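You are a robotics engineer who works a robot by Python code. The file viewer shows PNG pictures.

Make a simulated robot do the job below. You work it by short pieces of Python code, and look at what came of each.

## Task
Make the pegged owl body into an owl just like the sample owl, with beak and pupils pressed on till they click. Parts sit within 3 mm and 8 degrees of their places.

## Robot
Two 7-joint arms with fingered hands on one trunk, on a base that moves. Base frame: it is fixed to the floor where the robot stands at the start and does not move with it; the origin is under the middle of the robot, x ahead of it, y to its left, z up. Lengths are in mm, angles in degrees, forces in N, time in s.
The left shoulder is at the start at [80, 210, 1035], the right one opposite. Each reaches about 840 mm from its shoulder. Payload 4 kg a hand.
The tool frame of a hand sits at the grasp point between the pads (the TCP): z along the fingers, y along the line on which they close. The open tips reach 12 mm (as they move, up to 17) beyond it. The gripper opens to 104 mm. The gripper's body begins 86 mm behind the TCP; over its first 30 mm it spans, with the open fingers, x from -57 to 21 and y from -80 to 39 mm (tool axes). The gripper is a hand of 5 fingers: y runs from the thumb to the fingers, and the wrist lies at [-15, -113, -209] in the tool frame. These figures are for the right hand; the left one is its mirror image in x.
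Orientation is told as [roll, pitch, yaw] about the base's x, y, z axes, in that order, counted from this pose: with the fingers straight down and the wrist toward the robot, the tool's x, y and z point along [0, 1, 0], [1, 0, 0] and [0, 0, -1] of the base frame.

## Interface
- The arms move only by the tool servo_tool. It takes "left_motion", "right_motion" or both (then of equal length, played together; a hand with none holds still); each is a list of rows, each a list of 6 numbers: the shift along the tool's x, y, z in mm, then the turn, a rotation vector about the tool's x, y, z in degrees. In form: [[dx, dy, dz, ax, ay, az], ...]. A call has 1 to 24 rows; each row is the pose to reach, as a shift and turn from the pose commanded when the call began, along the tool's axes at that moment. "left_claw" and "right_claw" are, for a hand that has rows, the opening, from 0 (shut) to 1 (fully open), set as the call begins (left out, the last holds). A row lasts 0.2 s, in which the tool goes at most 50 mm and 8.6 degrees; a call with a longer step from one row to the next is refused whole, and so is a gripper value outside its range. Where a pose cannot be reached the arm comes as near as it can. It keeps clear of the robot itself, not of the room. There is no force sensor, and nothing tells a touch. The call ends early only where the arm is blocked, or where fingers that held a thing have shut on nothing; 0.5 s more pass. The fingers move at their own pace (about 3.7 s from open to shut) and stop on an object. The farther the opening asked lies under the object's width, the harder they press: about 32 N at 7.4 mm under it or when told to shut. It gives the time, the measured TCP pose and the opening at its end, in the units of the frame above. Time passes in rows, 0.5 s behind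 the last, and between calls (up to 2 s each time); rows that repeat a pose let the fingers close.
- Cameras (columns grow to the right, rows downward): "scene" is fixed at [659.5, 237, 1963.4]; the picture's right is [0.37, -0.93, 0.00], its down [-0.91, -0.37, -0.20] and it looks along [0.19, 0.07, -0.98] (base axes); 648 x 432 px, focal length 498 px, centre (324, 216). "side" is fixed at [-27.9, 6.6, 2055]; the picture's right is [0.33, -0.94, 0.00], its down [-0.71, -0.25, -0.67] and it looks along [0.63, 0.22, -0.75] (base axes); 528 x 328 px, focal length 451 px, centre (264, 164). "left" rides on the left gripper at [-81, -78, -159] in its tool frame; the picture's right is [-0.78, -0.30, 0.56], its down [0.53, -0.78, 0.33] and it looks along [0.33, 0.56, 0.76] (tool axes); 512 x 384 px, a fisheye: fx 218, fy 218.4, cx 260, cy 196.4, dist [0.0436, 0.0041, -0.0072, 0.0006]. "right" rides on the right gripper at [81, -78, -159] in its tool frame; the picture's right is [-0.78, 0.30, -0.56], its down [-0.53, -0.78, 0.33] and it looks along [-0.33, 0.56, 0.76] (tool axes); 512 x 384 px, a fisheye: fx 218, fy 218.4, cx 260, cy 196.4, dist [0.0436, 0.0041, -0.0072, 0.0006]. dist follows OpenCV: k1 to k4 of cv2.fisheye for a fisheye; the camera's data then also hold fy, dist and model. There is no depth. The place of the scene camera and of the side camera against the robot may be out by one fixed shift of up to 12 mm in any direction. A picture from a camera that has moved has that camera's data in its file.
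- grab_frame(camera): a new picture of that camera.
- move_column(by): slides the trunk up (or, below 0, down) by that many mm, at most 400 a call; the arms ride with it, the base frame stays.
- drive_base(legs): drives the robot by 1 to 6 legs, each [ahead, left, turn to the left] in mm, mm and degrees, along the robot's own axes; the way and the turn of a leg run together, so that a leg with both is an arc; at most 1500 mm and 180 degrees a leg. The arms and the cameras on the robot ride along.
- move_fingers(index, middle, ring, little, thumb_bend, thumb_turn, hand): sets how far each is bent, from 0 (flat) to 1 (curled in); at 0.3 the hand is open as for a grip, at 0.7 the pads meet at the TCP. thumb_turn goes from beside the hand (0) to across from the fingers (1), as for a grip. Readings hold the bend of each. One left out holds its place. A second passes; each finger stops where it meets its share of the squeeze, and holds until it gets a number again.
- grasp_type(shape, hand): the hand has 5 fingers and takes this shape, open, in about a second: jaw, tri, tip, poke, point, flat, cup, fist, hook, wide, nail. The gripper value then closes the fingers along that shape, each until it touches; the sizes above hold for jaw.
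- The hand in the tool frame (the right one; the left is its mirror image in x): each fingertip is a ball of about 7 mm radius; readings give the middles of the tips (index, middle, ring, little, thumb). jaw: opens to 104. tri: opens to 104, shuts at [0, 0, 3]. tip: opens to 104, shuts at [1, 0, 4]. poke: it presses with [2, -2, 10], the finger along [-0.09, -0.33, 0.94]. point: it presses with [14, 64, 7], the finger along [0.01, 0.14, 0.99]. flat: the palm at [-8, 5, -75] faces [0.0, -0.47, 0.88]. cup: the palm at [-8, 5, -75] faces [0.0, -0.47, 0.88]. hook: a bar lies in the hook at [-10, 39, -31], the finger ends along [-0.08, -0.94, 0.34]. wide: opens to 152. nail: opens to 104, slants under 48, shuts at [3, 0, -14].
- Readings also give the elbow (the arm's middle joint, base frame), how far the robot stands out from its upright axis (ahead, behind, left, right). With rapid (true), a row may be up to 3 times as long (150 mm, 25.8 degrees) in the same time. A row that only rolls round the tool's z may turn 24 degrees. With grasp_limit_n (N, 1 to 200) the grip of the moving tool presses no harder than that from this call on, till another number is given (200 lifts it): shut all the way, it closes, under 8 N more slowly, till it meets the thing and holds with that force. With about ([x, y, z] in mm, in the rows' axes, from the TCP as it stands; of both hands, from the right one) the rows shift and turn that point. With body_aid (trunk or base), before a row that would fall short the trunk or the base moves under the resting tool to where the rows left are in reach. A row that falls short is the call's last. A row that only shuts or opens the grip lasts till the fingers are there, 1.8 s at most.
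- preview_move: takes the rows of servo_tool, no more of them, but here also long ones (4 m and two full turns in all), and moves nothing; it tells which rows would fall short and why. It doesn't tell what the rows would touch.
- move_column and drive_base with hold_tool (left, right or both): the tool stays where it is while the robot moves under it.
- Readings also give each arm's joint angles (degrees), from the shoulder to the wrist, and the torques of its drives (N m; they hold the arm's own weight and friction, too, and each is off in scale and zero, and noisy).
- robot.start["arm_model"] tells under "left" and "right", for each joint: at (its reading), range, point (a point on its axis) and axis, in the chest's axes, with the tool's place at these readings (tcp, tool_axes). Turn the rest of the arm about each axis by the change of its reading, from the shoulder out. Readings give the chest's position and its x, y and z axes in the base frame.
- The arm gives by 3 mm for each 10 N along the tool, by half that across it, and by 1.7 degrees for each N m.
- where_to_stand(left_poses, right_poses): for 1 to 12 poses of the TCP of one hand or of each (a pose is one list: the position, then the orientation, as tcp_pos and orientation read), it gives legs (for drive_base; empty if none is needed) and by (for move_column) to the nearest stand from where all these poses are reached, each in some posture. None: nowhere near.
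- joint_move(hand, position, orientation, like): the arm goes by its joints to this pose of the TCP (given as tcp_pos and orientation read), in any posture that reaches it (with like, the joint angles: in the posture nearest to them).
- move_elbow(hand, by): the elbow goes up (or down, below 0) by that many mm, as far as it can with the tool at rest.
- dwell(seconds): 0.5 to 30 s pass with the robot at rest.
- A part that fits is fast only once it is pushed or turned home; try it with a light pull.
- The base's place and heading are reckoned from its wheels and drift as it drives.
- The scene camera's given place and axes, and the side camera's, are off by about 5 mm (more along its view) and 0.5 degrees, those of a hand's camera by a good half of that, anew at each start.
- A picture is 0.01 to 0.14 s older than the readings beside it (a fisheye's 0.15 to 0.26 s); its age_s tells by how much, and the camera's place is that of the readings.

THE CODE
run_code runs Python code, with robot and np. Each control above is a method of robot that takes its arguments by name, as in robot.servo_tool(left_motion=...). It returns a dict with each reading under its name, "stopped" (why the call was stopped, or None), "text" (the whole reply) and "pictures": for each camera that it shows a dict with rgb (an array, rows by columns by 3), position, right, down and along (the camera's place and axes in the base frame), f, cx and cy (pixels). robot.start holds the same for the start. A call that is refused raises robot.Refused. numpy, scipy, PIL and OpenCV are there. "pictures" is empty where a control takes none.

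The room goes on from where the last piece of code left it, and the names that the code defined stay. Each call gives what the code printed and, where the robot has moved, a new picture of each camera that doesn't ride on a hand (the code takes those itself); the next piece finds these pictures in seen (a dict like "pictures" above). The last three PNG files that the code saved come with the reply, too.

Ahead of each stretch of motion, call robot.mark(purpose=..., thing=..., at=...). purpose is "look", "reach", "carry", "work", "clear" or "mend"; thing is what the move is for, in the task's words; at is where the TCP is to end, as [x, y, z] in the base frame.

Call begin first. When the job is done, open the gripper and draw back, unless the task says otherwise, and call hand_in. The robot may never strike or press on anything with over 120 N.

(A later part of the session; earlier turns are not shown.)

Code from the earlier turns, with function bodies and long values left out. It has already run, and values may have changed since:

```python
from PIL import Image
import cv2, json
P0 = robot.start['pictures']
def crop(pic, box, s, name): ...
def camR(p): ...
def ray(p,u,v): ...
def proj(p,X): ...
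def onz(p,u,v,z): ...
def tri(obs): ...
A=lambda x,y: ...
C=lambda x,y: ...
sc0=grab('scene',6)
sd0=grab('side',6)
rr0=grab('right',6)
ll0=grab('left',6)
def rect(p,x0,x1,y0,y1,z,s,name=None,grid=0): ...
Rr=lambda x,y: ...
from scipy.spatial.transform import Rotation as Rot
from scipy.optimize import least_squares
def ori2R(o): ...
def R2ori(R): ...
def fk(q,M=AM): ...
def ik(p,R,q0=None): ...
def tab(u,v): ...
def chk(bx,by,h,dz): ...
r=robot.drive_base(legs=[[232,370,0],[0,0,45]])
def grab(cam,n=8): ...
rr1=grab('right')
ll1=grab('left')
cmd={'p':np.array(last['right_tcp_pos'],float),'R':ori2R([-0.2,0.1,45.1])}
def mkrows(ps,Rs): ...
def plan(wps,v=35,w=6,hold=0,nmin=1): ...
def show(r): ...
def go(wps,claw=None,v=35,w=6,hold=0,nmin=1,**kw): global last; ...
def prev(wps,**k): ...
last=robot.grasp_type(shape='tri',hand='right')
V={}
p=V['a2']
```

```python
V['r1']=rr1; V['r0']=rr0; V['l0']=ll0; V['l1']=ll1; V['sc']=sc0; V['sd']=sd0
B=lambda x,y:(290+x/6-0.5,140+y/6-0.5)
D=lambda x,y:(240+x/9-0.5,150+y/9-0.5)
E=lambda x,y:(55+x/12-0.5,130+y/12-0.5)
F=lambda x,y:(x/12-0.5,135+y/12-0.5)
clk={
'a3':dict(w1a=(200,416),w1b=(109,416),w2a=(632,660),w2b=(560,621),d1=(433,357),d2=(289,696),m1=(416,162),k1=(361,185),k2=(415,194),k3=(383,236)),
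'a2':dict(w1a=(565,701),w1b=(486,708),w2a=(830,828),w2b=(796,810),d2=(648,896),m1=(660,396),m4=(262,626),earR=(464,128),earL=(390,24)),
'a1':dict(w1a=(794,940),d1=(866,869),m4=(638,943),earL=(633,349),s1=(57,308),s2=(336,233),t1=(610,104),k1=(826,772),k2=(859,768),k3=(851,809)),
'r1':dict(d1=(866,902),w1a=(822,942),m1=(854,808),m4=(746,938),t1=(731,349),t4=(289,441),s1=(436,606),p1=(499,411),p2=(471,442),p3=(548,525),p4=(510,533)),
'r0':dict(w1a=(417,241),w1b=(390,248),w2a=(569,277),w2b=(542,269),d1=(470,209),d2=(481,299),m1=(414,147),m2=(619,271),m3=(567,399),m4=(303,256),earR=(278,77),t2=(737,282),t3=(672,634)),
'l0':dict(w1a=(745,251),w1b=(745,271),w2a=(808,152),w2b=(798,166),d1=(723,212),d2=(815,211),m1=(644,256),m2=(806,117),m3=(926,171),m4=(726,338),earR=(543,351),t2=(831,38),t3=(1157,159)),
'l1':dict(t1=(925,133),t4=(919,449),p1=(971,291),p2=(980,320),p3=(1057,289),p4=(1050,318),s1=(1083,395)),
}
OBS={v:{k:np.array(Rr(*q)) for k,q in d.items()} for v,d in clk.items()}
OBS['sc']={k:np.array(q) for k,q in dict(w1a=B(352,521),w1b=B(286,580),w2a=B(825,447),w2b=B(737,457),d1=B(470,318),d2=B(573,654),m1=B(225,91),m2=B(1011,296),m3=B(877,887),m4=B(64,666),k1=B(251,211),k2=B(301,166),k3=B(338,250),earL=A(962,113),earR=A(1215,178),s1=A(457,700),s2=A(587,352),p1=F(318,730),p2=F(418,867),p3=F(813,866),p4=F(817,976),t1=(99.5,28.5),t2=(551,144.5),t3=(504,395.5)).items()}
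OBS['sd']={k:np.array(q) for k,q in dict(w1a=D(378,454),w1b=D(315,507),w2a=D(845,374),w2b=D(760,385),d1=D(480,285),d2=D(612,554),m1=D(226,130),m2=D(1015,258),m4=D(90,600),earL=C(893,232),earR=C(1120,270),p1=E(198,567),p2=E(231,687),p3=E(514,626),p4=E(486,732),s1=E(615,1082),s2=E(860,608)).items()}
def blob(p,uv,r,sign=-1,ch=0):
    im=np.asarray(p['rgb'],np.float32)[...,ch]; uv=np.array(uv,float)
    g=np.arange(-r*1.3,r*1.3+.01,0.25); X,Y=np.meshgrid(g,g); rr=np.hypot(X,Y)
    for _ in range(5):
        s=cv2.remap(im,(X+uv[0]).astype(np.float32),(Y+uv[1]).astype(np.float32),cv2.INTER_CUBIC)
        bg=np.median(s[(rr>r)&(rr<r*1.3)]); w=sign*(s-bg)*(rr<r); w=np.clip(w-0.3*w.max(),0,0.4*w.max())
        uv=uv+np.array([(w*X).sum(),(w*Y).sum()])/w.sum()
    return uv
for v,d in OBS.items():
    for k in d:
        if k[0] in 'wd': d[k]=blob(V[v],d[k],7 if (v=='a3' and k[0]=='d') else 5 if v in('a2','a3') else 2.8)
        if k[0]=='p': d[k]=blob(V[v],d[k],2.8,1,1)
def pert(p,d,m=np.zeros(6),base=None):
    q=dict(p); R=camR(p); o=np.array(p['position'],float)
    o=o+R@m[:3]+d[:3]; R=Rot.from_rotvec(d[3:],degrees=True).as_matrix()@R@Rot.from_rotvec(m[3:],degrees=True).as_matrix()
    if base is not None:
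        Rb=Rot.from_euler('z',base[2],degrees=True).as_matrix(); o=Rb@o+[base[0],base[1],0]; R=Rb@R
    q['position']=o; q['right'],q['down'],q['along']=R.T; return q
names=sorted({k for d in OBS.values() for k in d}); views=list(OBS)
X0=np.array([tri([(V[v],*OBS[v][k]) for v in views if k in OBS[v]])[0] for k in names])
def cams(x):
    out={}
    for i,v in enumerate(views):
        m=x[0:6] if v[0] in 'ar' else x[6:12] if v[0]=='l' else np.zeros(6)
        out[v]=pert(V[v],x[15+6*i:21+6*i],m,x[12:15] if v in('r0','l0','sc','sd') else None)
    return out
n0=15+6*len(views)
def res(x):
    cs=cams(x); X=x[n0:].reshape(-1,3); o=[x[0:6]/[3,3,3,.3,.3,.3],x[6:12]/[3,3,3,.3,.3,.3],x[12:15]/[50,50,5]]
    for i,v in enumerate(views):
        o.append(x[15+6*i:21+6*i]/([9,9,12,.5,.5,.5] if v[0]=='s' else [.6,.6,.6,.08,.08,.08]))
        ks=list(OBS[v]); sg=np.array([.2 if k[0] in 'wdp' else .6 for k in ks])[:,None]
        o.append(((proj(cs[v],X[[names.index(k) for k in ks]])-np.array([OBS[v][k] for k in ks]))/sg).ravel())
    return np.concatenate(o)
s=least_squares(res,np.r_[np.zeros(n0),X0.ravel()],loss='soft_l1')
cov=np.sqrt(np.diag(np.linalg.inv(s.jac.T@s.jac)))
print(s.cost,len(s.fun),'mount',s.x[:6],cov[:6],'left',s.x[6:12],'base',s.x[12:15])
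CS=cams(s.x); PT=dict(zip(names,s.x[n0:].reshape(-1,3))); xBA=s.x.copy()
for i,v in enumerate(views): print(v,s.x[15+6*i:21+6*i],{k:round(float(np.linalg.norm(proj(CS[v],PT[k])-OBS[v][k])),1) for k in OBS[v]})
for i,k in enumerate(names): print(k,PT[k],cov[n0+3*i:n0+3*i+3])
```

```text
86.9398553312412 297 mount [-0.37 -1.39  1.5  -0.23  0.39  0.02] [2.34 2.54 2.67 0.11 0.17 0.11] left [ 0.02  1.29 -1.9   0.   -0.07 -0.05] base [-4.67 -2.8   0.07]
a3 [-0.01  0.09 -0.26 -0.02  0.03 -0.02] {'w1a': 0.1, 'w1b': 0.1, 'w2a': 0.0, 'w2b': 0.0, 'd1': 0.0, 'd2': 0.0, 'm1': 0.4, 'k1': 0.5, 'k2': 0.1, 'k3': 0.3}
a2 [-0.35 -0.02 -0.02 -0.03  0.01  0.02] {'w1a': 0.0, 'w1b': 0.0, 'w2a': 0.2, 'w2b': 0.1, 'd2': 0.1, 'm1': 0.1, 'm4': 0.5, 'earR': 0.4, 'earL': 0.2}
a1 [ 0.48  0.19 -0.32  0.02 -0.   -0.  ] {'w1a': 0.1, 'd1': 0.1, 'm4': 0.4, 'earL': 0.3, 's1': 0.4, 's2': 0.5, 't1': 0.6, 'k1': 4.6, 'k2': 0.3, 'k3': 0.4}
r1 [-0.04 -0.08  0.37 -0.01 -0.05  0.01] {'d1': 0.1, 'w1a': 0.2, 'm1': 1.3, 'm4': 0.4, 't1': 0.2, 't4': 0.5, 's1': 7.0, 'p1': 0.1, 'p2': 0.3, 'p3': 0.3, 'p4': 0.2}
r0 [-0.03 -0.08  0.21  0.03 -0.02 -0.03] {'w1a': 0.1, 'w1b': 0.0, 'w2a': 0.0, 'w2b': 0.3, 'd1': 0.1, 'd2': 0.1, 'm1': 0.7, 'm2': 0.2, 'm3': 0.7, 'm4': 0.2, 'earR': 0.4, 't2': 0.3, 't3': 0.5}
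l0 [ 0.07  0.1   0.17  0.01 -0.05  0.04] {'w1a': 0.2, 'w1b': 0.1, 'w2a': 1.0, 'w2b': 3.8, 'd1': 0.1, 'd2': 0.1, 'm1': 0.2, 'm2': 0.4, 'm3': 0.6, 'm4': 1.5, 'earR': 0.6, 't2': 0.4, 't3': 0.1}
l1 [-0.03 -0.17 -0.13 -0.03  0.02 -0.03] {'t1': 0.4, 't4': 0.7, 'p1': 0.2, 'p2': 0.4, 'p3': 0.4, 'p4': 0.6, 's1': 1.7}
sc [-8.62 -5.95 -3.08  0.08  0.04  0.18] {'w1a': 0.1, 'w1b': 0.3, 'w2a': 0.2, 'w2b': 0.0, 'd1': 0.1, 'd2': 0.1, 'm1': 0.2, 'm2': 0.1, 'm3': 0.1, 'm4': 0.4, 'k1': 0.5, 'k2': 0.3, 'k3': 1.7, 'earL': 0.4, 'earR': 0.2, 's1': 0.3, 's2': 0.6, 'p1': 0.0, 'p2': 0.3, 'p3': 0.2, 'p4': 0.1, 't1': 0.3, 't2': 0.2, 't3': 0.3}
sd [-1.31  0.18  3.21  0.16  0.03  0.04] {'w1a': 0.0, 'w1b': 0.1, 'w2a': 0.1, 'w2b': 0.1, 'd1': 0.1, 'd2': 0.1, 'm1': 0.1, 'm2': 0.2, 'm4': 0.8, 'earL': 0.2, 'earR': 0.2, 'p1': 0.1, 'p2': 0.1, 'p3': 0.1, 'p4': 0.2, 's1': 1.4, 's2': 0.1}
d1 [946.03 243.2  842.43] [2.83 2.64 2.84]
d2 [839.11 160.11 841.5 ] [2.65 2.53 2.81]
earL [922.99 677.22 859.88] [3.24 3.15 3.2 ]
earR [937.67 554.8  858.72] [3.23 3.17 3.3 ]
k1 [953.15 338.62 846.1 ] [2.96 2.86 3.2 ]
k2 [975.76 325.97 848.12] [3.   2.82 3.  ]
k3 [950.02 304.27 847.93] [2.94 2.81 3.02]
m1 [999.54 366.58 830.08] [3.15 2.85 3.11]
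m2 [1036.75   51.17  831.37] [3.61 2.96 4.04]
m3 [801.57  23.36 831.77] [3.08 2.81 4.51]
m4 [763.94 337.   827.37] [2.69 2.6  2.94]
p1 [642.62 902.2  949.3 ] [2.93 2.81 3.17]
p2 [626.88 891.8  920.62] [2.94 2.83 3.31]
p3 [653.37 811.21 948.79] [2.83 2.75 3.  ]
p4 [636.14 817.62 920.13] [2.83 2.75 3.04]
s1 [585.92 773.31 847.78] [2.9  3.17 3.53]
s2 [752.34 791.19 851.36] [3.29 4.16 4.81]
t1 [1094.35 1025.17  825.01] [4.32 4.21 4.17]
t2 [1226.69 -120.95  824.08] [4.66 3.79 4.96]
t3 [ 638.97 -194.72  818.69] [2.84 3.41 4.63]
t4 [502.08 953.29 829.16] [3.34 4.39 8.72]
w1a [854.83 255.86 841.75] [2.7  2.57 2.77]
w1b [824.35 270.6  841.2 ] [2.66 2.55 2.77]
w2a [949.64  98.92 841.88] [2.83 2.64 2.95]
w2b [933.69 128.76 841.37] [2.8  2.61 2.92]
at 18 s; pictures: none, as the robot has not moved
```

```python
def zoom(p,box,s,name=None,pts=None,polys=None,gain=1,gam=1):
    x0,y0,x1,y1=box
    xs=np.arange(x0,x1,1/s,dtype=np.float32); ys=np.arange(y0,y1,1/s,dtype=np.float32); X,Y=np.meshgrid(xs,ys)
    im=cv2.remap(np.asarray(p['rgb'],np.float32),X,Y,cv2.INTER_CUBIC)
    im=np.ascontiguousarray((255*np.clip(im*gain/255,0,1)**gam).astype(np.uint8))
    for q in (pts if pts is not None else []):
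        uv=proj(p,q)[0] if len(q)==3 else q
        cv2.circle(im,(int(round((uv[0]-x0)*s*8)),int(round((uv[1]-y0)*s*8))),12,(0,255,0),-1,cv2.LINE_AA,3)
    for i,P in enumerate(polys or []):
        uv=proj(p,P); cv2.polylines(im,[np.round((uv-[x0,y0])*s*8).astype(np.int32)],True,[(0,255,255),(255,0,255),(0,255,0)][i%3],1,cv2.LINE_AA,3)
    for x in range(int(np.ceil(x0/10)*10),int(x1),10): cv2.putText(im,str(x),(int((x-x0)*s),10),0,0.35,(255,255,0),1); cv2.line(im,(int((x-x0)*s),0),(int((x-x0)*s),16),(255,255,0))
    for y in range(int(np.ceil(y0/10)*10),int(y1),10): cv2.putText(im,str(y),(0,int((y-y0)*s)-2),0,0.35,(255,255,0),1); cv2.line(im,(0,int((y-y0)*s)),(16,int((y-y0)*s)),(255,255,0))
    if name: Image.fromarray(im).save(name)
    return im
def circ(c,r,n=60):
    t=np.arange(n)*2*np.pi/n; return np.array(c)+r*np.c_[np.cos(t),np.sin(t),0*t]
def ball(p,c,r=7):
    d=c-p['position']; d=d/np.linalg.norm(d); a=np.cross(d,[0,0,1]); a/=np.linalg.norm(a); b=np.cross(d,a); t=np.arange(30)*2*np.pi/30
    return c+r*(np.outer(np.cos(t),a)+np.outer(np.sin(t),b))
def tipsW(p): return p['tcp']+p['tips'][[0,1,4]]@ori2R(p['ori']).T
p=CS['a3']
zoom(p,(180,170,310,310),8,'a.png',polys=[ball(p,c) for c in tipsW(p)],gam=.7)
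zoom(p,(80,60,210,200),8,'b.png',gam=.7)
rect(p,790,1000,40,360,841.6,4,'c.png',20);
```

```text
at 18 s; pictures: a.png, b.png, c.png
```

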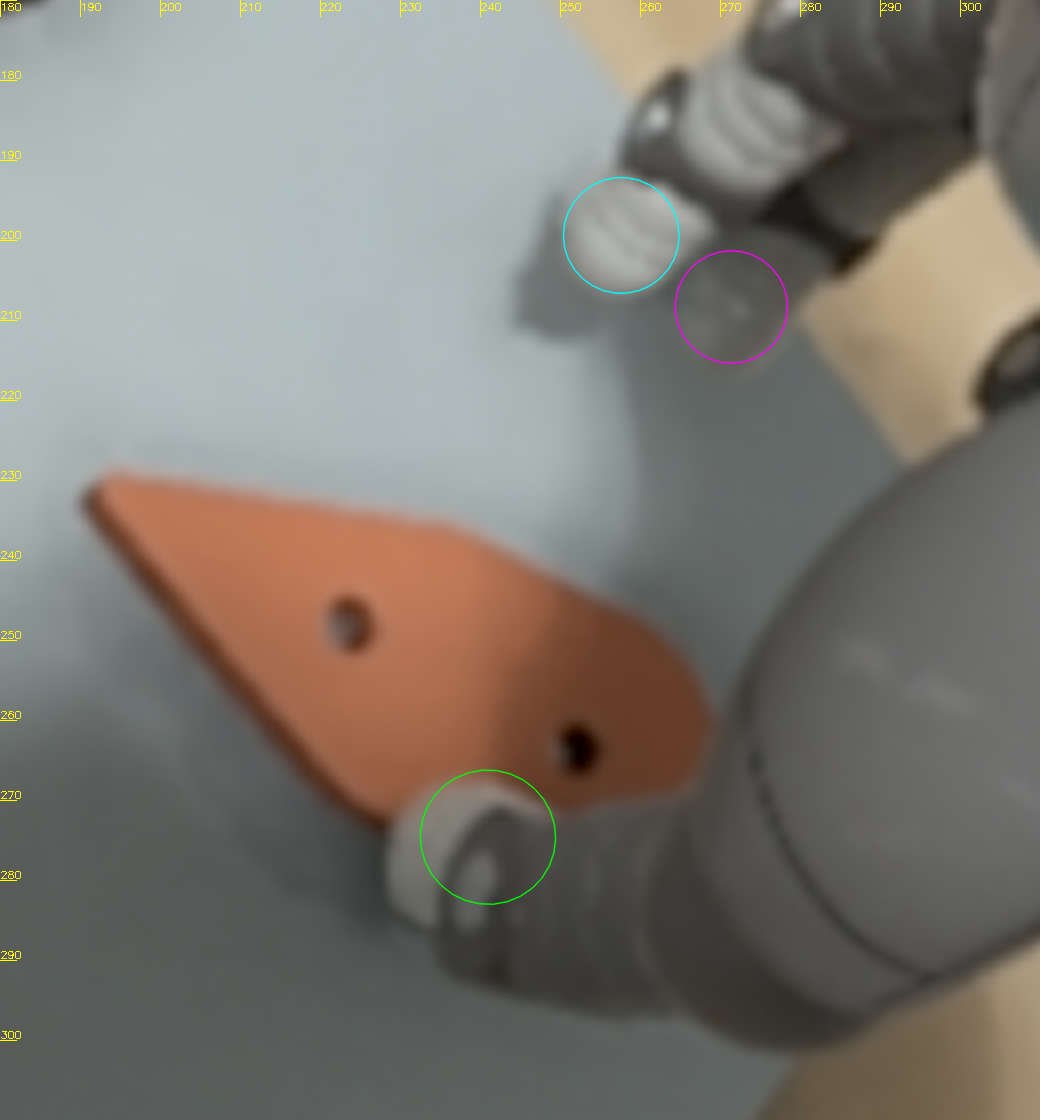

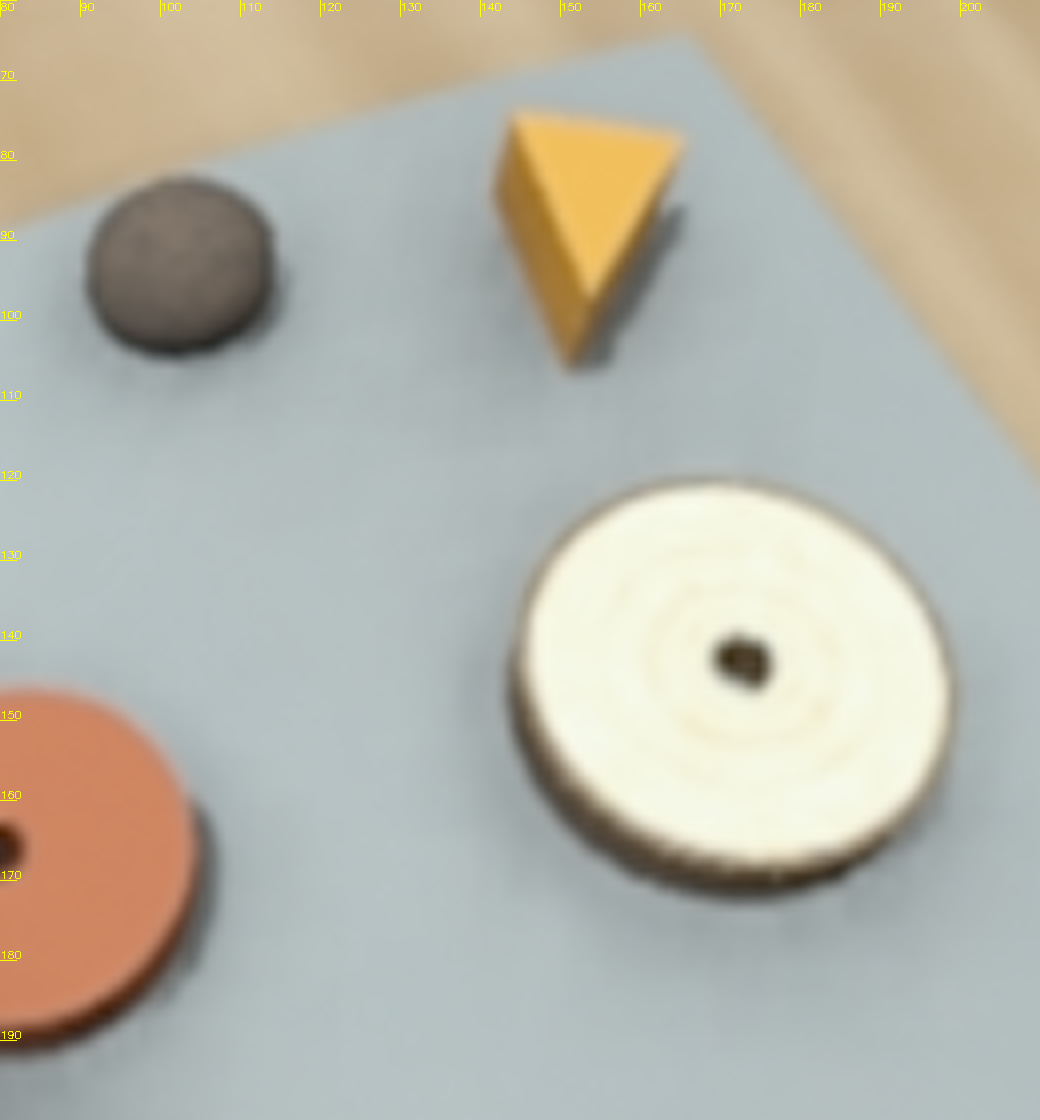

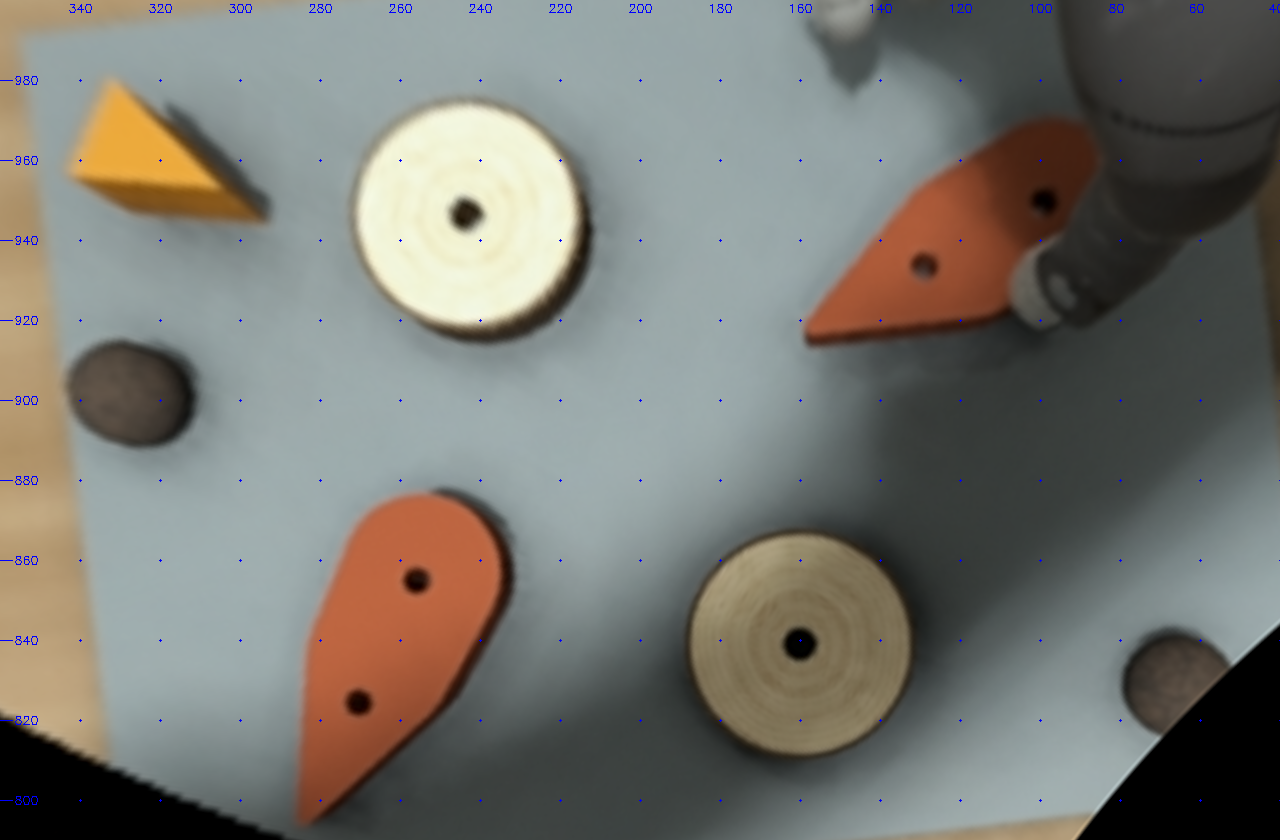

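```python
MOUNT=xBA[:6].copy()
Rm0=np.array([[-0.7775,0.2955,-0.5555],[-0.5335,-0.777,0.3333],[-0.3333,0.556,0.7617]]).T
U,S_,Vt=np.linalg.svd(Rm0); Rm0=U@Vt
def offs(): return np.array(last['right_tcp_pos'])-cmd['p']
def view(name,n=5):
    p=grab('right',n); V[name]=p; CS[name]=pert(p,np.zeros(6),MOUNT); return CS[name]
robot.mark(purpose="reach", thing="wing", at=[943,111,846])
o=offs()
go([[*(np.array([944.5,113,860])-o),0,0,28.3],[*(np.array([943,111.3,846.5])-o),0,0,28.1]],v=8)
p=view('a4')
zoom(p,(170,160,320,310),7,'a.png',polys=[ball(p,c) for c in tipsW(p)],pts=[PT['w2a'],PT['w2b']],gam=.7);
```

```text
t 19.3 stopped None | tcp [943.2, 109.6, 844.5] [0.2, 0.1, 28.0] | cmd [945.3 111.  844.7] [ 0.   0.  28.1] | w 57.8
  tips [[8.3, 36.0, 4.1], [-9.1, 36.3, 3.9], [-25.2, -7.3, -54.9], [-37.1, -7.5, -61.9], [-1.2, -36.9, 3.1]] bend [0.47, 0.48, 0.95, 0.96, 0.48, 1.0]
  q [45.9, 57.3, 67.0, 60.2, -14.1, -86.0, -82.8] tau [0.08, 12.91, -2.87, 2.05, 1.12, -0.18, -0.24] elbow [685.9, 293.1, 1040.9] chest [233.3, 370.9, 1205.0]
at 19 s; pictures: scene, side, a.png
```

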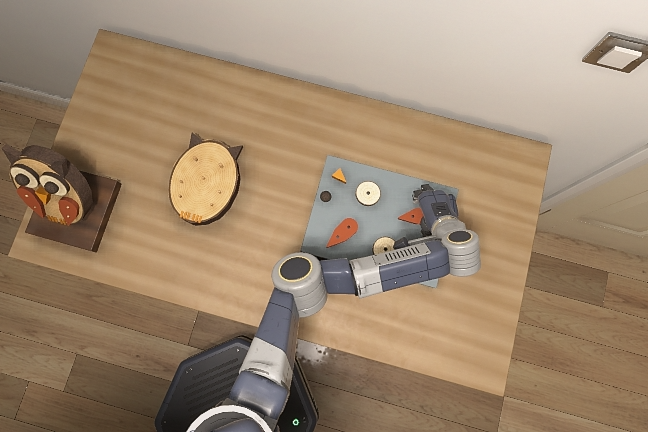

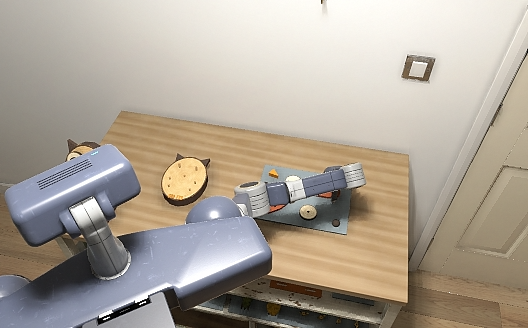

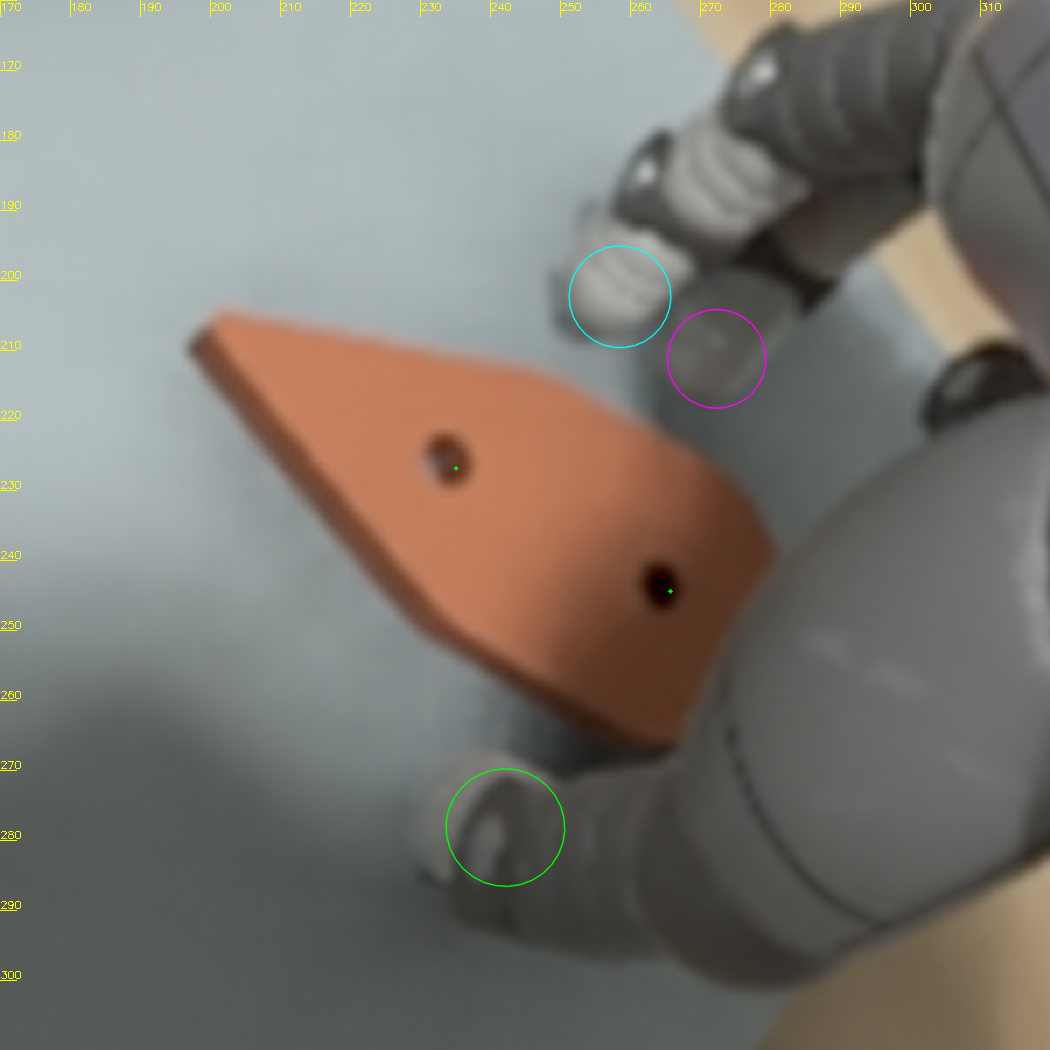

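```python
# camera in the tool frame
CT=pert(dict(V['a4'],position=np.array([81,-78,-159.]),right=Rm0[:,0],down=Rm0[:,1],along=Rm0[:,2]),np.zeros(6),MOUNT)
def toolpose(p):
    R=camR(p)@camR(CT).T; return p['position']-R@CT['position'],R
def intool(p): return dict(CT,rgb=p['rgb'])
for k in ('r1','a1','a2','a3','a4'):
    p=V[k]; R=ori2R(p['ori']); t,RR=toolpose(CS[k]); print(k,R.T@(p['position']-p['tcp']),t,R2ori(RR),p['tcp'],p['ori'])
def locate(name,ks):
    p0=pert(V[name],np.zeros(6),MOUNT); ob={}
    for k in ks:
        ob[k]=blob(p0,proj(p0,PT[k])[0],7.5 if k[0]=='d' else 6)
    f=lambda d: np.r_[d/[1,1,1,.1,.1,.1],((proj(pert(p0,d),[PT[k] for k in ks])-np.array([ob[k] for k in ks]))/.15).ravel()]
    s=least_squares(f,np.zeros(6),loss='soft_l1'); CS[name]=pert(p0,s.x); t,R=toolpose(CS[name])
    print(name,s.x,'res',s.fun[6:]*.15,'tool',t,R2ori(R)); return t,R
t,R=locate('a4',['w1a','w2a','w2b','d1','d2'])
print((PT['w2a']-t)@R,(PT['w2b']-t)@R)
crop(V['a4'],(0,0,512,384),2.5,'a.png')
```

```text
r1 [  80.97  -79.54 -159.79] [ 583.88  748.08 1125.35] [-0.27  0.08 45.14] [ 585.   749.1 1124.2] [-0.3  0.1 45.1]
a1 [  79.82  -78.58 -159.33] [784.74 536.1  953.21] [ 0.05  0.22 40.  ] [784.1 537.3 953.3] [ 0.   0.2 40.1]
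a2 [  82.39  -77.41 -158.92] [878.65 283.31 893.06] [ 0.07  0.01 34.95] [879.  281.5 893. ] [ 0.1  0.1 34.8]
a3 [  80.05  -79.52 -159.22] [951.93 122.94 870.02] [ 0.    0.02 29.  ] [952.7 125.3 869.8] [ 0.3 -0.1 29. ]
a4 [  81.62  -77.34 -158.78] [943.61 110.08 844.44] [ 0.08  0.11 27.96] [943.2 109.6 844.5] [ 0.2  0.1 28. ]
a4 [-0.61 -0.78  1.84  0.01 -0.01  0.01] res [-0.12  0.05 -0.03 -0.17  0.03  0.63  0.13 -0.04 -0.   -0.05] tool [943.04 109.35 846.31] [ 0.08  0.09 27.97]
[-12.32   0.94   4.41] [21.53  0.85  4.97]
at 19 s; pictures: a.png
```

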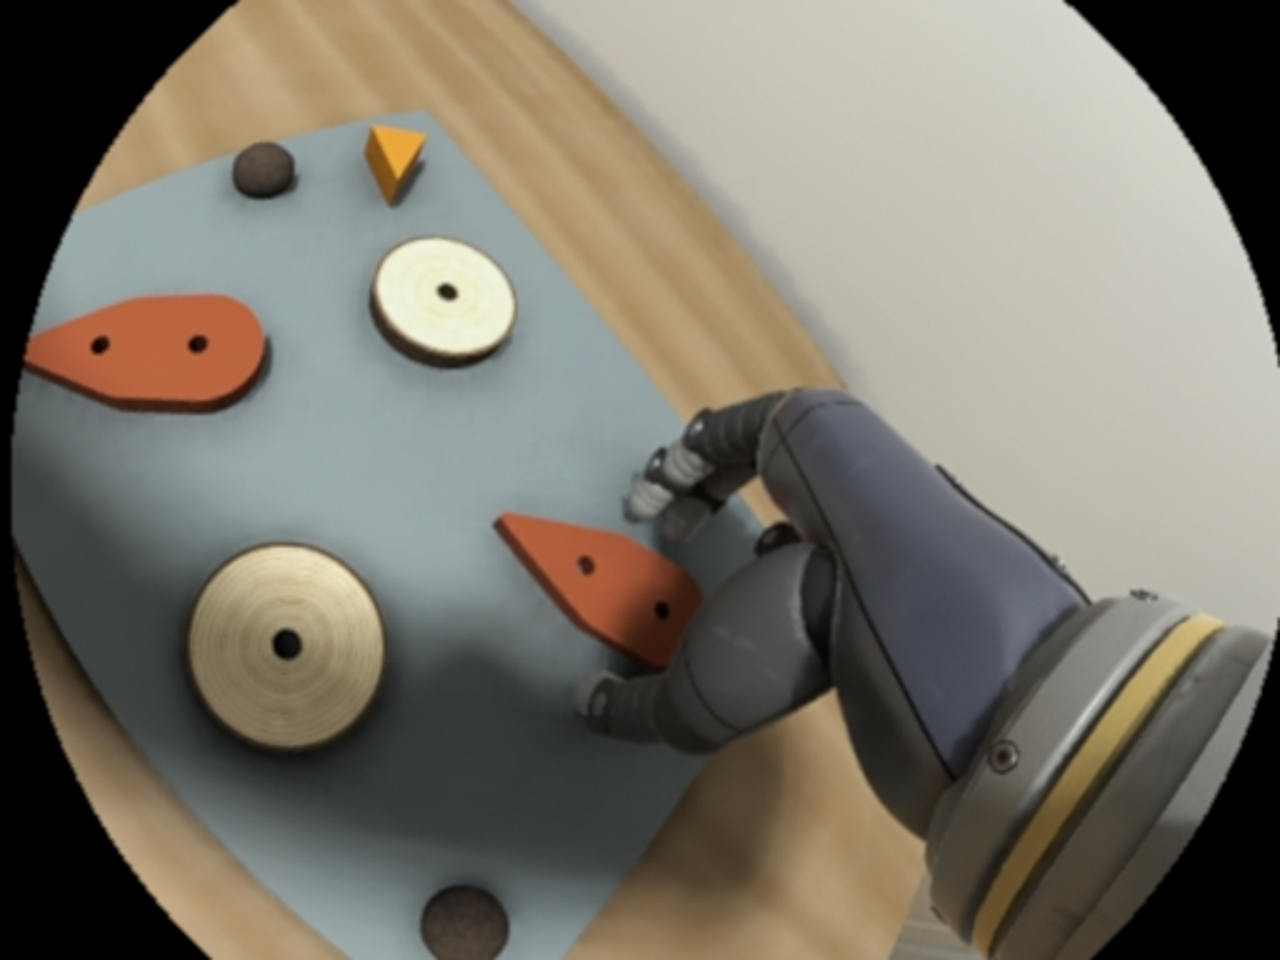

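```python
def rel(d=(0,0,0),dyaw=0,**k):
    o=R2ori(cmd['R']); return go([[*(cmd['p']+d),o[0],o[1],o[2]+dyaw]],**k)
rel((0.6,0.9,-2.2),nmin=2)
p=view('a5'); t,R=locate('a5',['w1a','w2a','w2b','d1','d2'])
print((PT['w2a']-t)@R,(PT['w2b']-t)@R)
q=intool(p); zoom(q,(170,160,320,310),7,'a.png',polys=[ball(q,c) for c in p['tips'][[0,1,4]]],gam=.7);
```

```text
t 20.0 stopped None | tcp [944.9, 109.8, 843.3] [0.2, 0.1, 28.0] | cmd [945.9 111.9 842.5] [ 0.   0.  28.1] | w 57.8
  tips [[8.3, 36.0, 4.1], [-9.1, 36.3, 3.9], [-25.2, -7.3, -54.9], [-37.1, -7.5, -61.9], [-1.2, -36.9, 3.1]] bend [0.47, 0.48, 0.95, 0.96, 0.48, 1.0]
  q [45.9, 57.1, 67.1, 59.9, -14.0, -85.7, -82.8] tau [-0.39, 12.98, -2.93, 2.24, 1.14, -0.21, -0.26] elbow [685.7, 293.0, 1038.2] chest [233.3, 370.9, 1205.0]
a5 [-0.86 -0.05  1.61 -0.   -0.03 -0.  ] res [-0.06  0.08  0.06 -0.09 -0.04  0.47  0.07 -0.06 -0.01 -0.09] tool [943.81 109.96 844.68] [ 0.1   0.2  28.01]
[-12.49  -0.02   2.79] [21.35 -0.09  3.36]
at 20 s; pictures: scene, side, a.png
```

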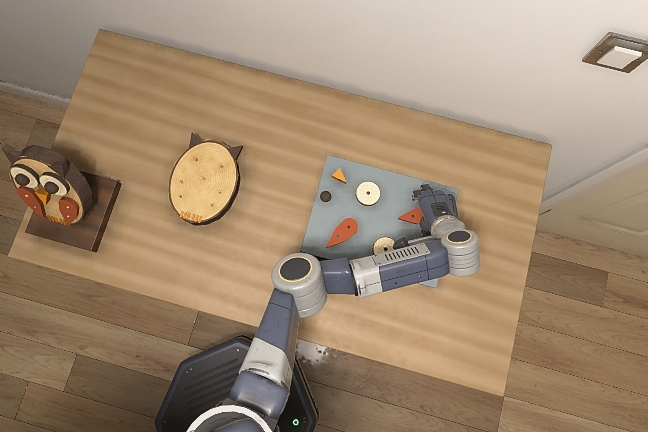

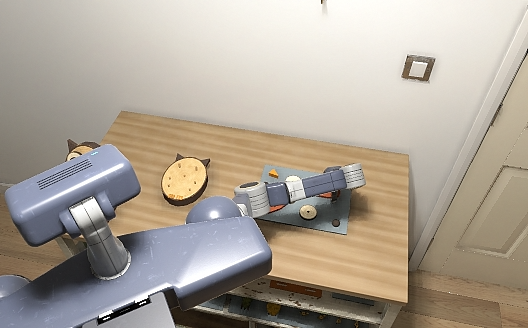

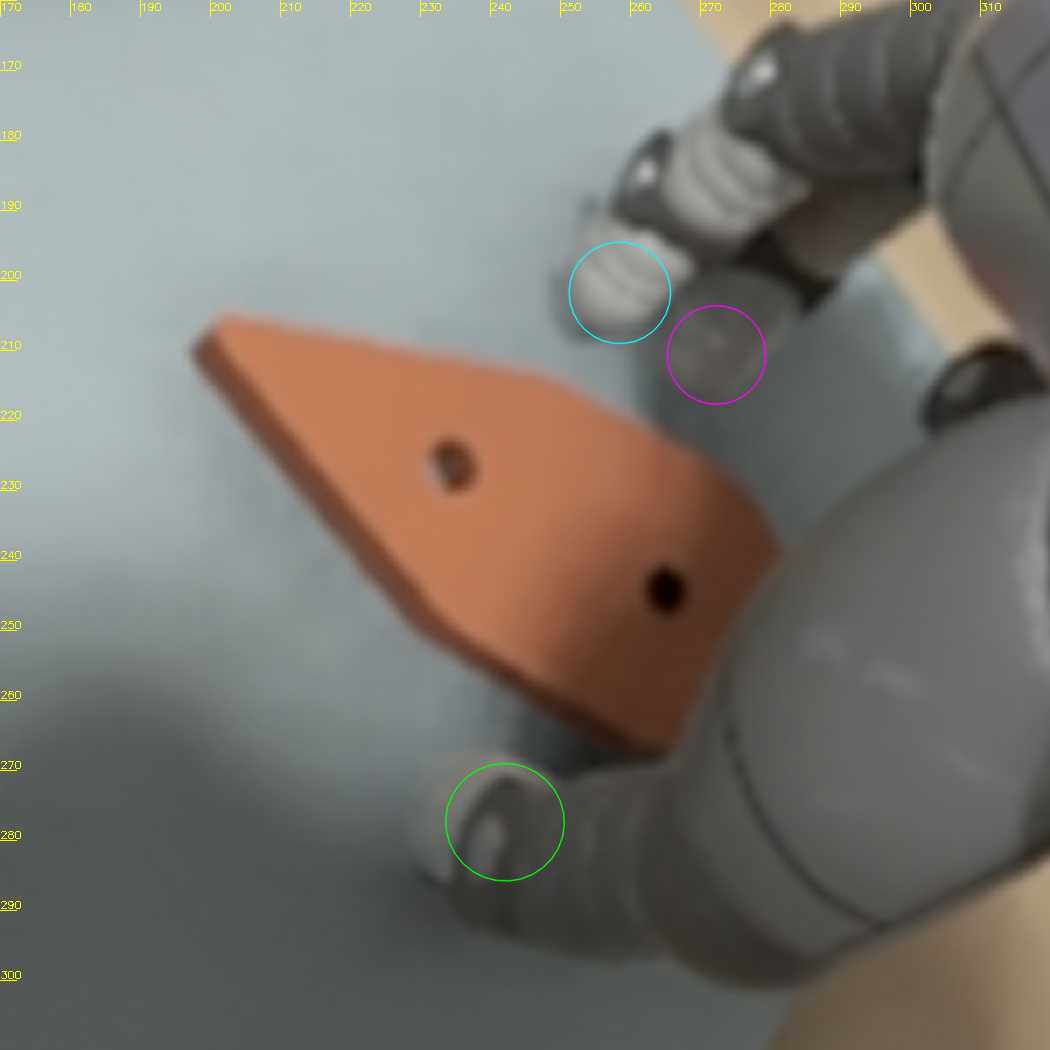

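```python
rel((0,0,-2.2),nmin=2)
p=view('a6'); t,R=locate('a6',['w1a','w2a','w2b','d1','d2'])
print((PT['w2a']-t)@R,(PT['w2b']-t)@R)
q=intool(p); zoom(q,(170,160,320,310),7,'a.png',gam=.7);
```

```text
t 20.6 stopped None | tcp [944.8, 109.7, 840.1] [0.2, 0.1, 28.0] | cmd [945.9 111.9 840.3] [ 0.   0.  28.1] | w 57.8
  tips [[8.3, 36.0, 4.1], [-9.1, 36.3, 3.9], [-25.2, -7.3, -54.9], [-37.1, -7.5, -61.9], [-1.2, -36.9, 3.1]] bend [0.47, 0.48, 0.95, 0.96, 0.48, 1.0]
  q [46.0, 57.0, 67.1, 59.6, -13.9, -85.3, -82.8] tau [-0.09, 13.08, -3.14, 2.13, 1.14, -0.19, -0.24] elbow [685.0, 291.9, 1036.5] chest [233.3, 370.9, 1205.0]
a6 [-1.31  0.27  1.66  0.01 -0.02 -0.  ] res [-0.04  0.1  -0.01 -0.04  0.07  0.54  0.01 -0.13 -0.02 -0.12] tool [943.91 110.21 842.84] [ 0.08  0.08 28.02]
[-12.66  -0.25   0.95] [21.18 -0.31  1.5 ]
at 21 s; pictures: scene, side, a.png
```

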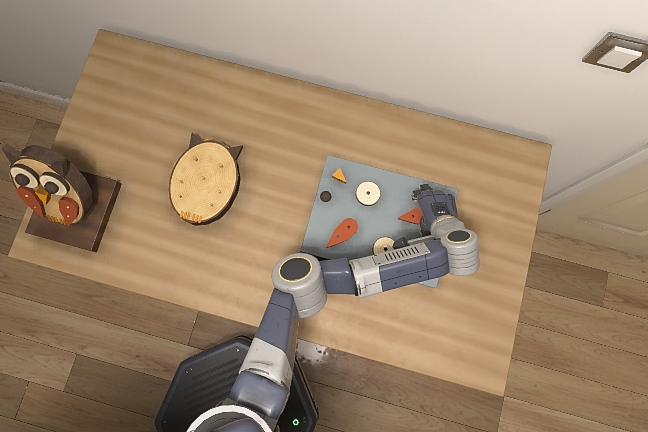

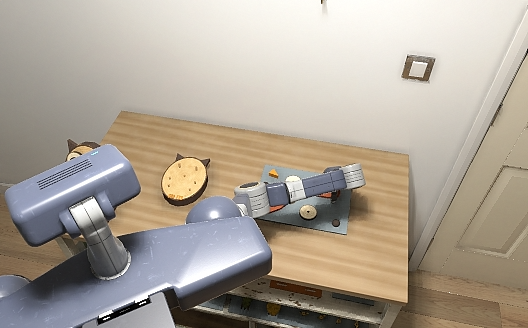

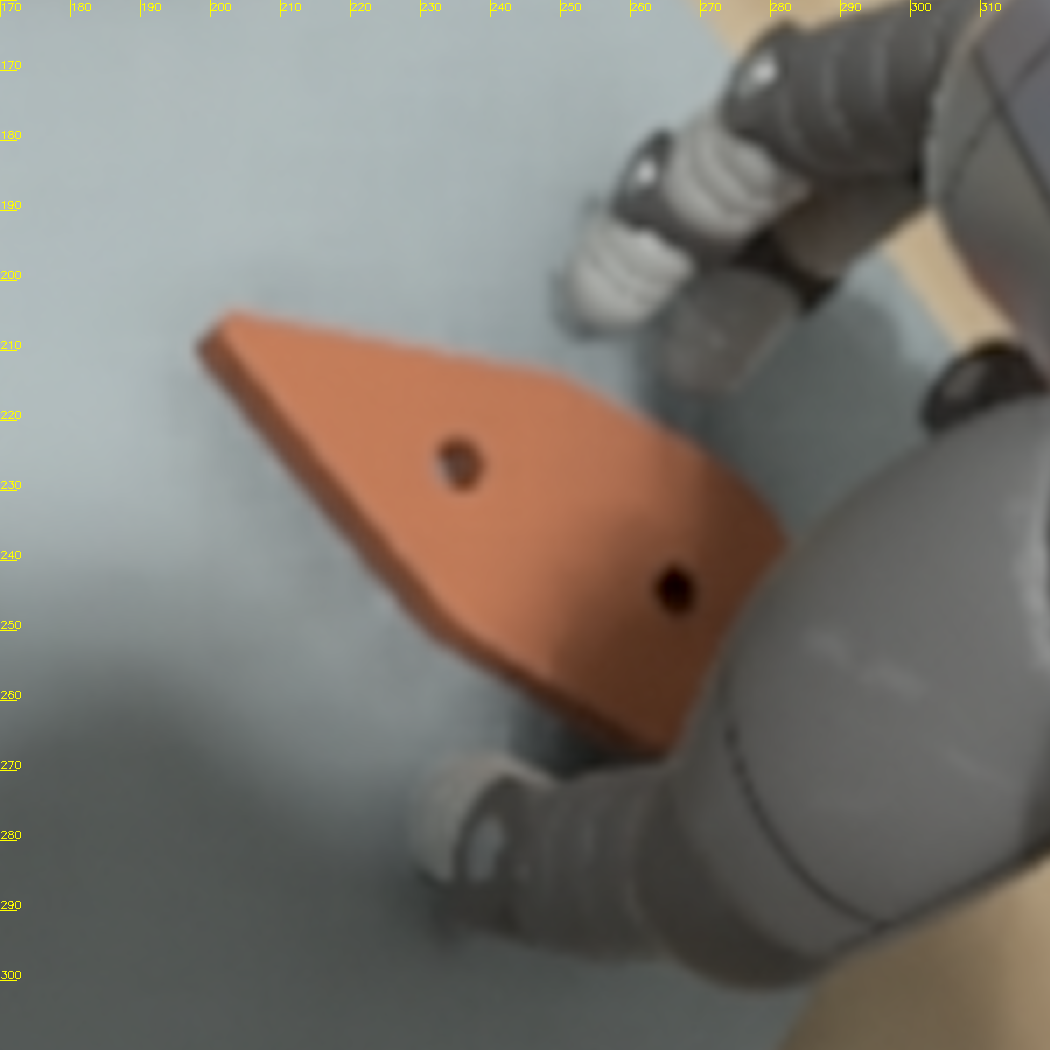

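```python
rel((0,0,-3),nmin=2)
p=view('a7'); t,R=locate('a7',['w1a','w2a','w2b','d1','d2'])
print((PT['w2a']-t)@R,(PT['w2b']-t)@R)
q=intool(p); zoom(q,(170,160,320,310),7,'a.png',gam=.7);
```

```text
t 21.2 stopped None | tcp [945.3, 110.7, 839.6] [0.1, -0.1, 28.1] | cmd [945.9 111.9 837.3] [ 0.   0.  28.1] | w 57.8
  tips [[8.3, 36.0, 4.1], [-8.1, 36.0, 4.1], [-25.2, -7.3, -54.9], [-37.1, -7.5, -61.9], [-1.2, -36.9, 3.1]] bend [0.47, 0.48, 0.95, 0.96, 0.48, 1.0]
  q [46.1, 56.9, 67.1, 59.4, -13.6, -85.1, -83.1] tau [0.39, 10.78, -2.36, 2.06, 0.38, -0.09, -0.29] elbow [683.4, 294.1, 1033.4] chest [232.8, 371.0, 1206.2]
a7 [-0.48  0.99  0.57  0.04 -0.   -0.17] res [-0.07  0.03  0.06 -0.03 -0.06  0.55  0.1  -0.02 -0.01 -0.17] tool [944.27 110.35 840.97] [ 0.03 -0.04 28.02]
[-12.62  -0.63  -0.92] [21.23 -0.69 -0.39]
at 21 s; pictures: scene, side, a.png
```

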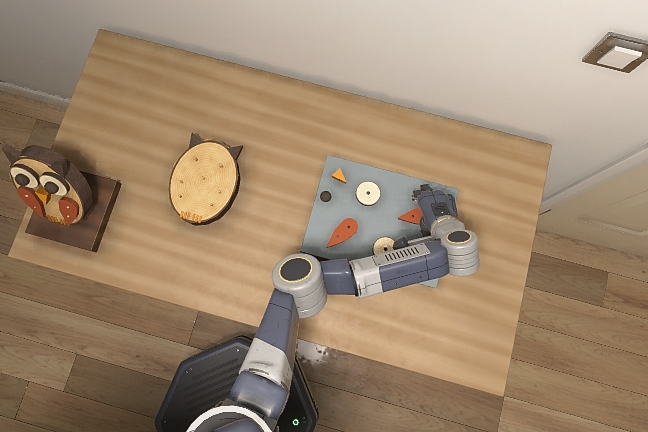

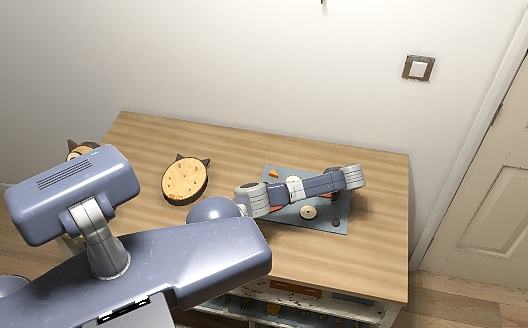

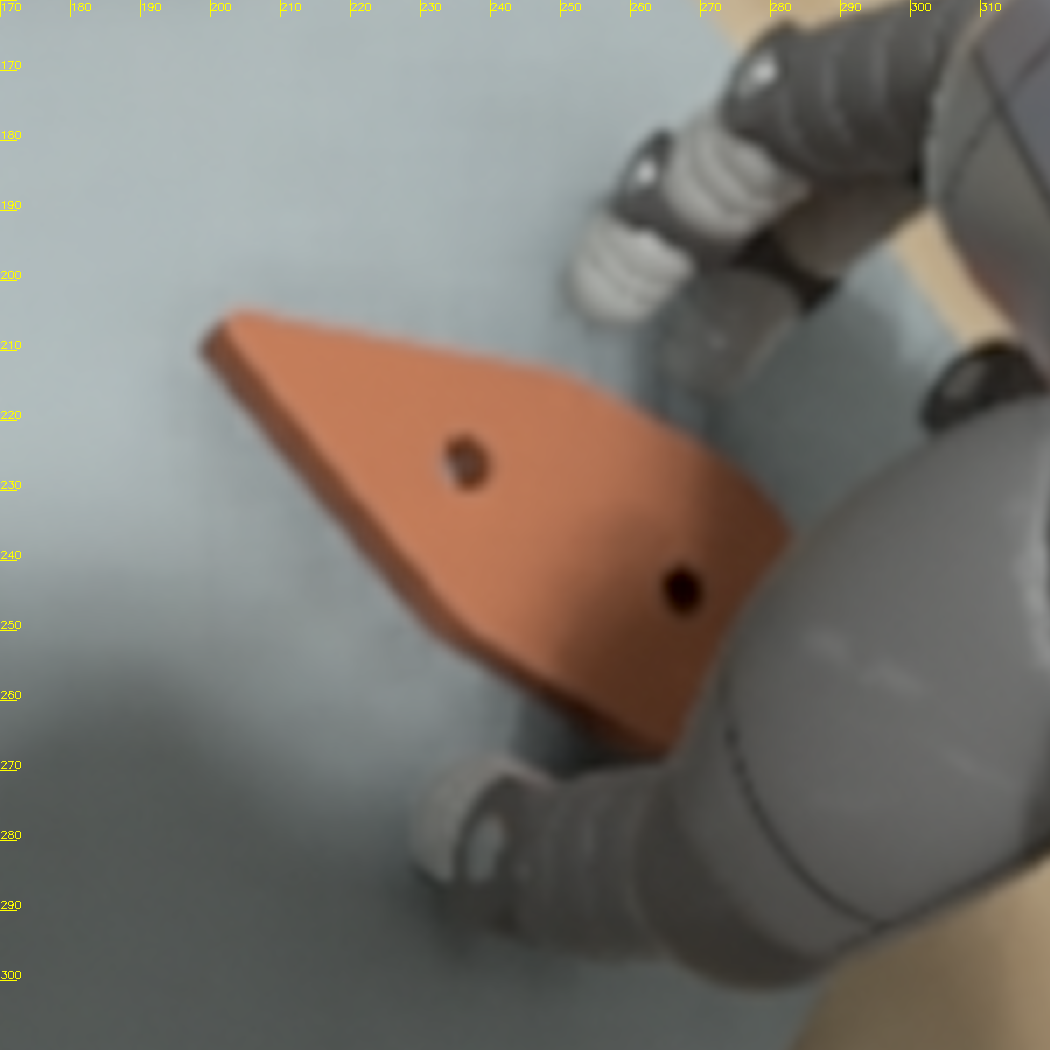

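```python
rel((0,0,0.9),claw=0.0,grasp_limit_n=10,hold=5)
p=view('a8'); t,R=locate('a8',['w1a','w1b','d1','d2'])
q=intool(p); zoom(q,(170,160,320,310),7,'a.png',gam=.7);
```

```text
t 24.1 stopped None | tcp [944.0, 110.0, 839.8] [0.1, 0.1, 28.0] | cmd [945.9 111.9 838.2] [ 0.   0.  28.1] | w 32.4
  tips [[9.1, 21.2, 3.7], [-9.3, 21.5, 4.0], [-24.7, -5.4, -65.7], [-37.4, -6.3, -70.2], [0.7, -26.5, 2.9]] bend [0.59, 0.59, 1.0, 1.0, 0.56, 1.0]
  q [46.1, 56.9, 67.0, 59.5, -13.9, -85.2, -82.9] tau [-0.67, 11.92, -2.63, 1.31, 0.88, -0.38, -0.21] elbow [683.4, 294.1, 1033.4] chest [232.8, 370.7, 1206.1]
a8 [-1.19 -0.33  0.75 -0.02 -0.05  0.05] res [-0.08 -0.01 -0.02  0.19  0.26 -0.05 -0.03 -0.07] tool [943.18 109.07 840.51] [ 0.    0.18 28.01]
at 24 s; pictures: scene, side, a.png
```

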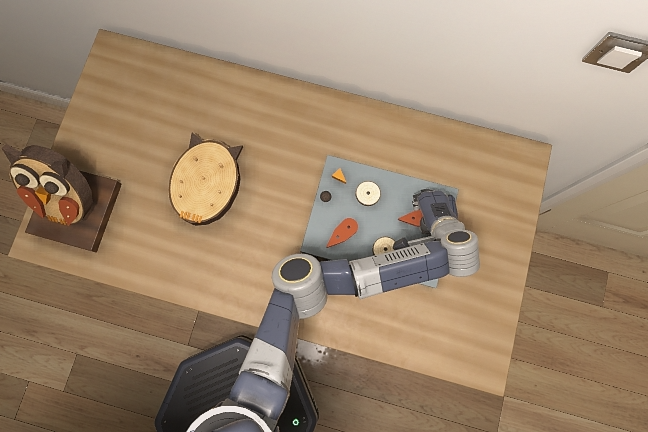

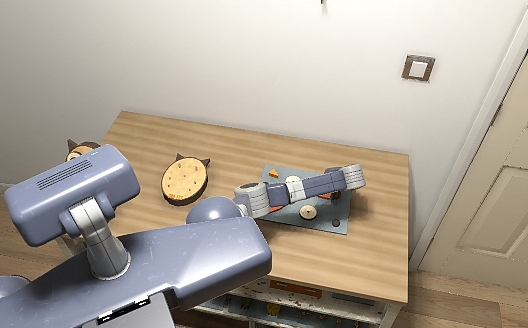

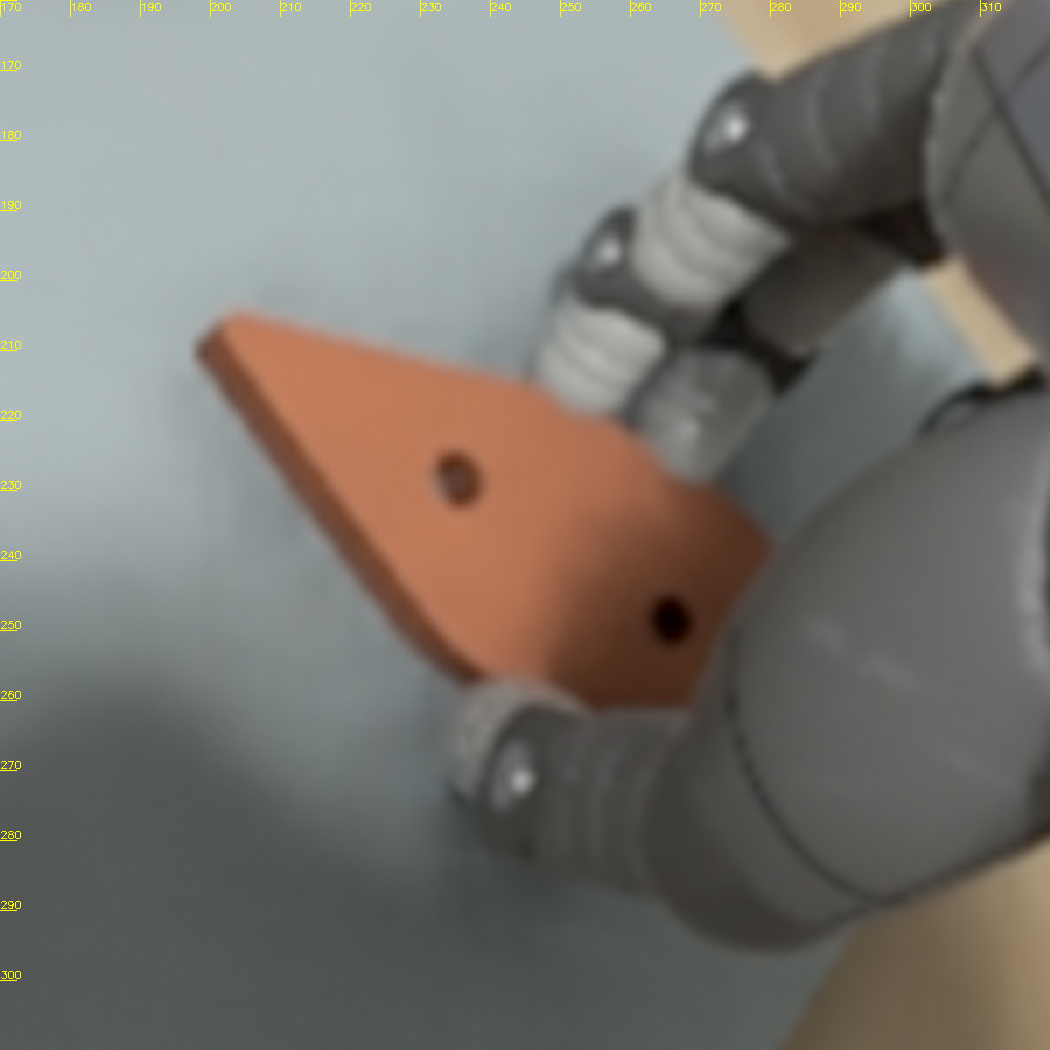

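```python
robot.mark(purpose="carry", thing="wing", at=[800,560,870])
rel((0,0,30),v=9)
p=view('a9'); t,R=locate('a9',['w1a','w1b','d1','d2'])
q=intool(p); zoom(q,(170,160,320,310),7,'a.png',gam=.7);
```

```text
t 25.3 stopped None | tcp [945.1, 110.4, 868.4] [0.1, 0.0, 28.0] | cmd [945.9 111.9 868.2] [ 0.   0.  28.1] | w 32.0
  tips [[9.1, 21.2, 3.7], [-9.3, 21.5, 4.0], [-25.2, -4.0, -65.9], [-37.0, -5.4, -70.3], [0.7, -26.5, 2.9]] bend [0.59, 0.59, 1.0, 1.0, 0.56, 1.0]
  q [45.3, 59.7, 66.9, 62.4, -16.1, -88.9, -82.0] tau [-0.16, 13.99, -3.35, 2.05, 0.99, -0.32, -0.14] elbow [689.5, 297.5, 1049.0] chest [234.2, 372.4, 1204.1]
a9 [ 0.12 -0.03 -0.66 -0.02 -0.03  0.04] res [-0.07  0.03 -0.02  0.08  0.1  -0.01  0.   -0.1 ] tool [943.92 109.39 867.43] [-0.01  0.17 27.99]
at 25 s; pictures: scene, side, a.png
```

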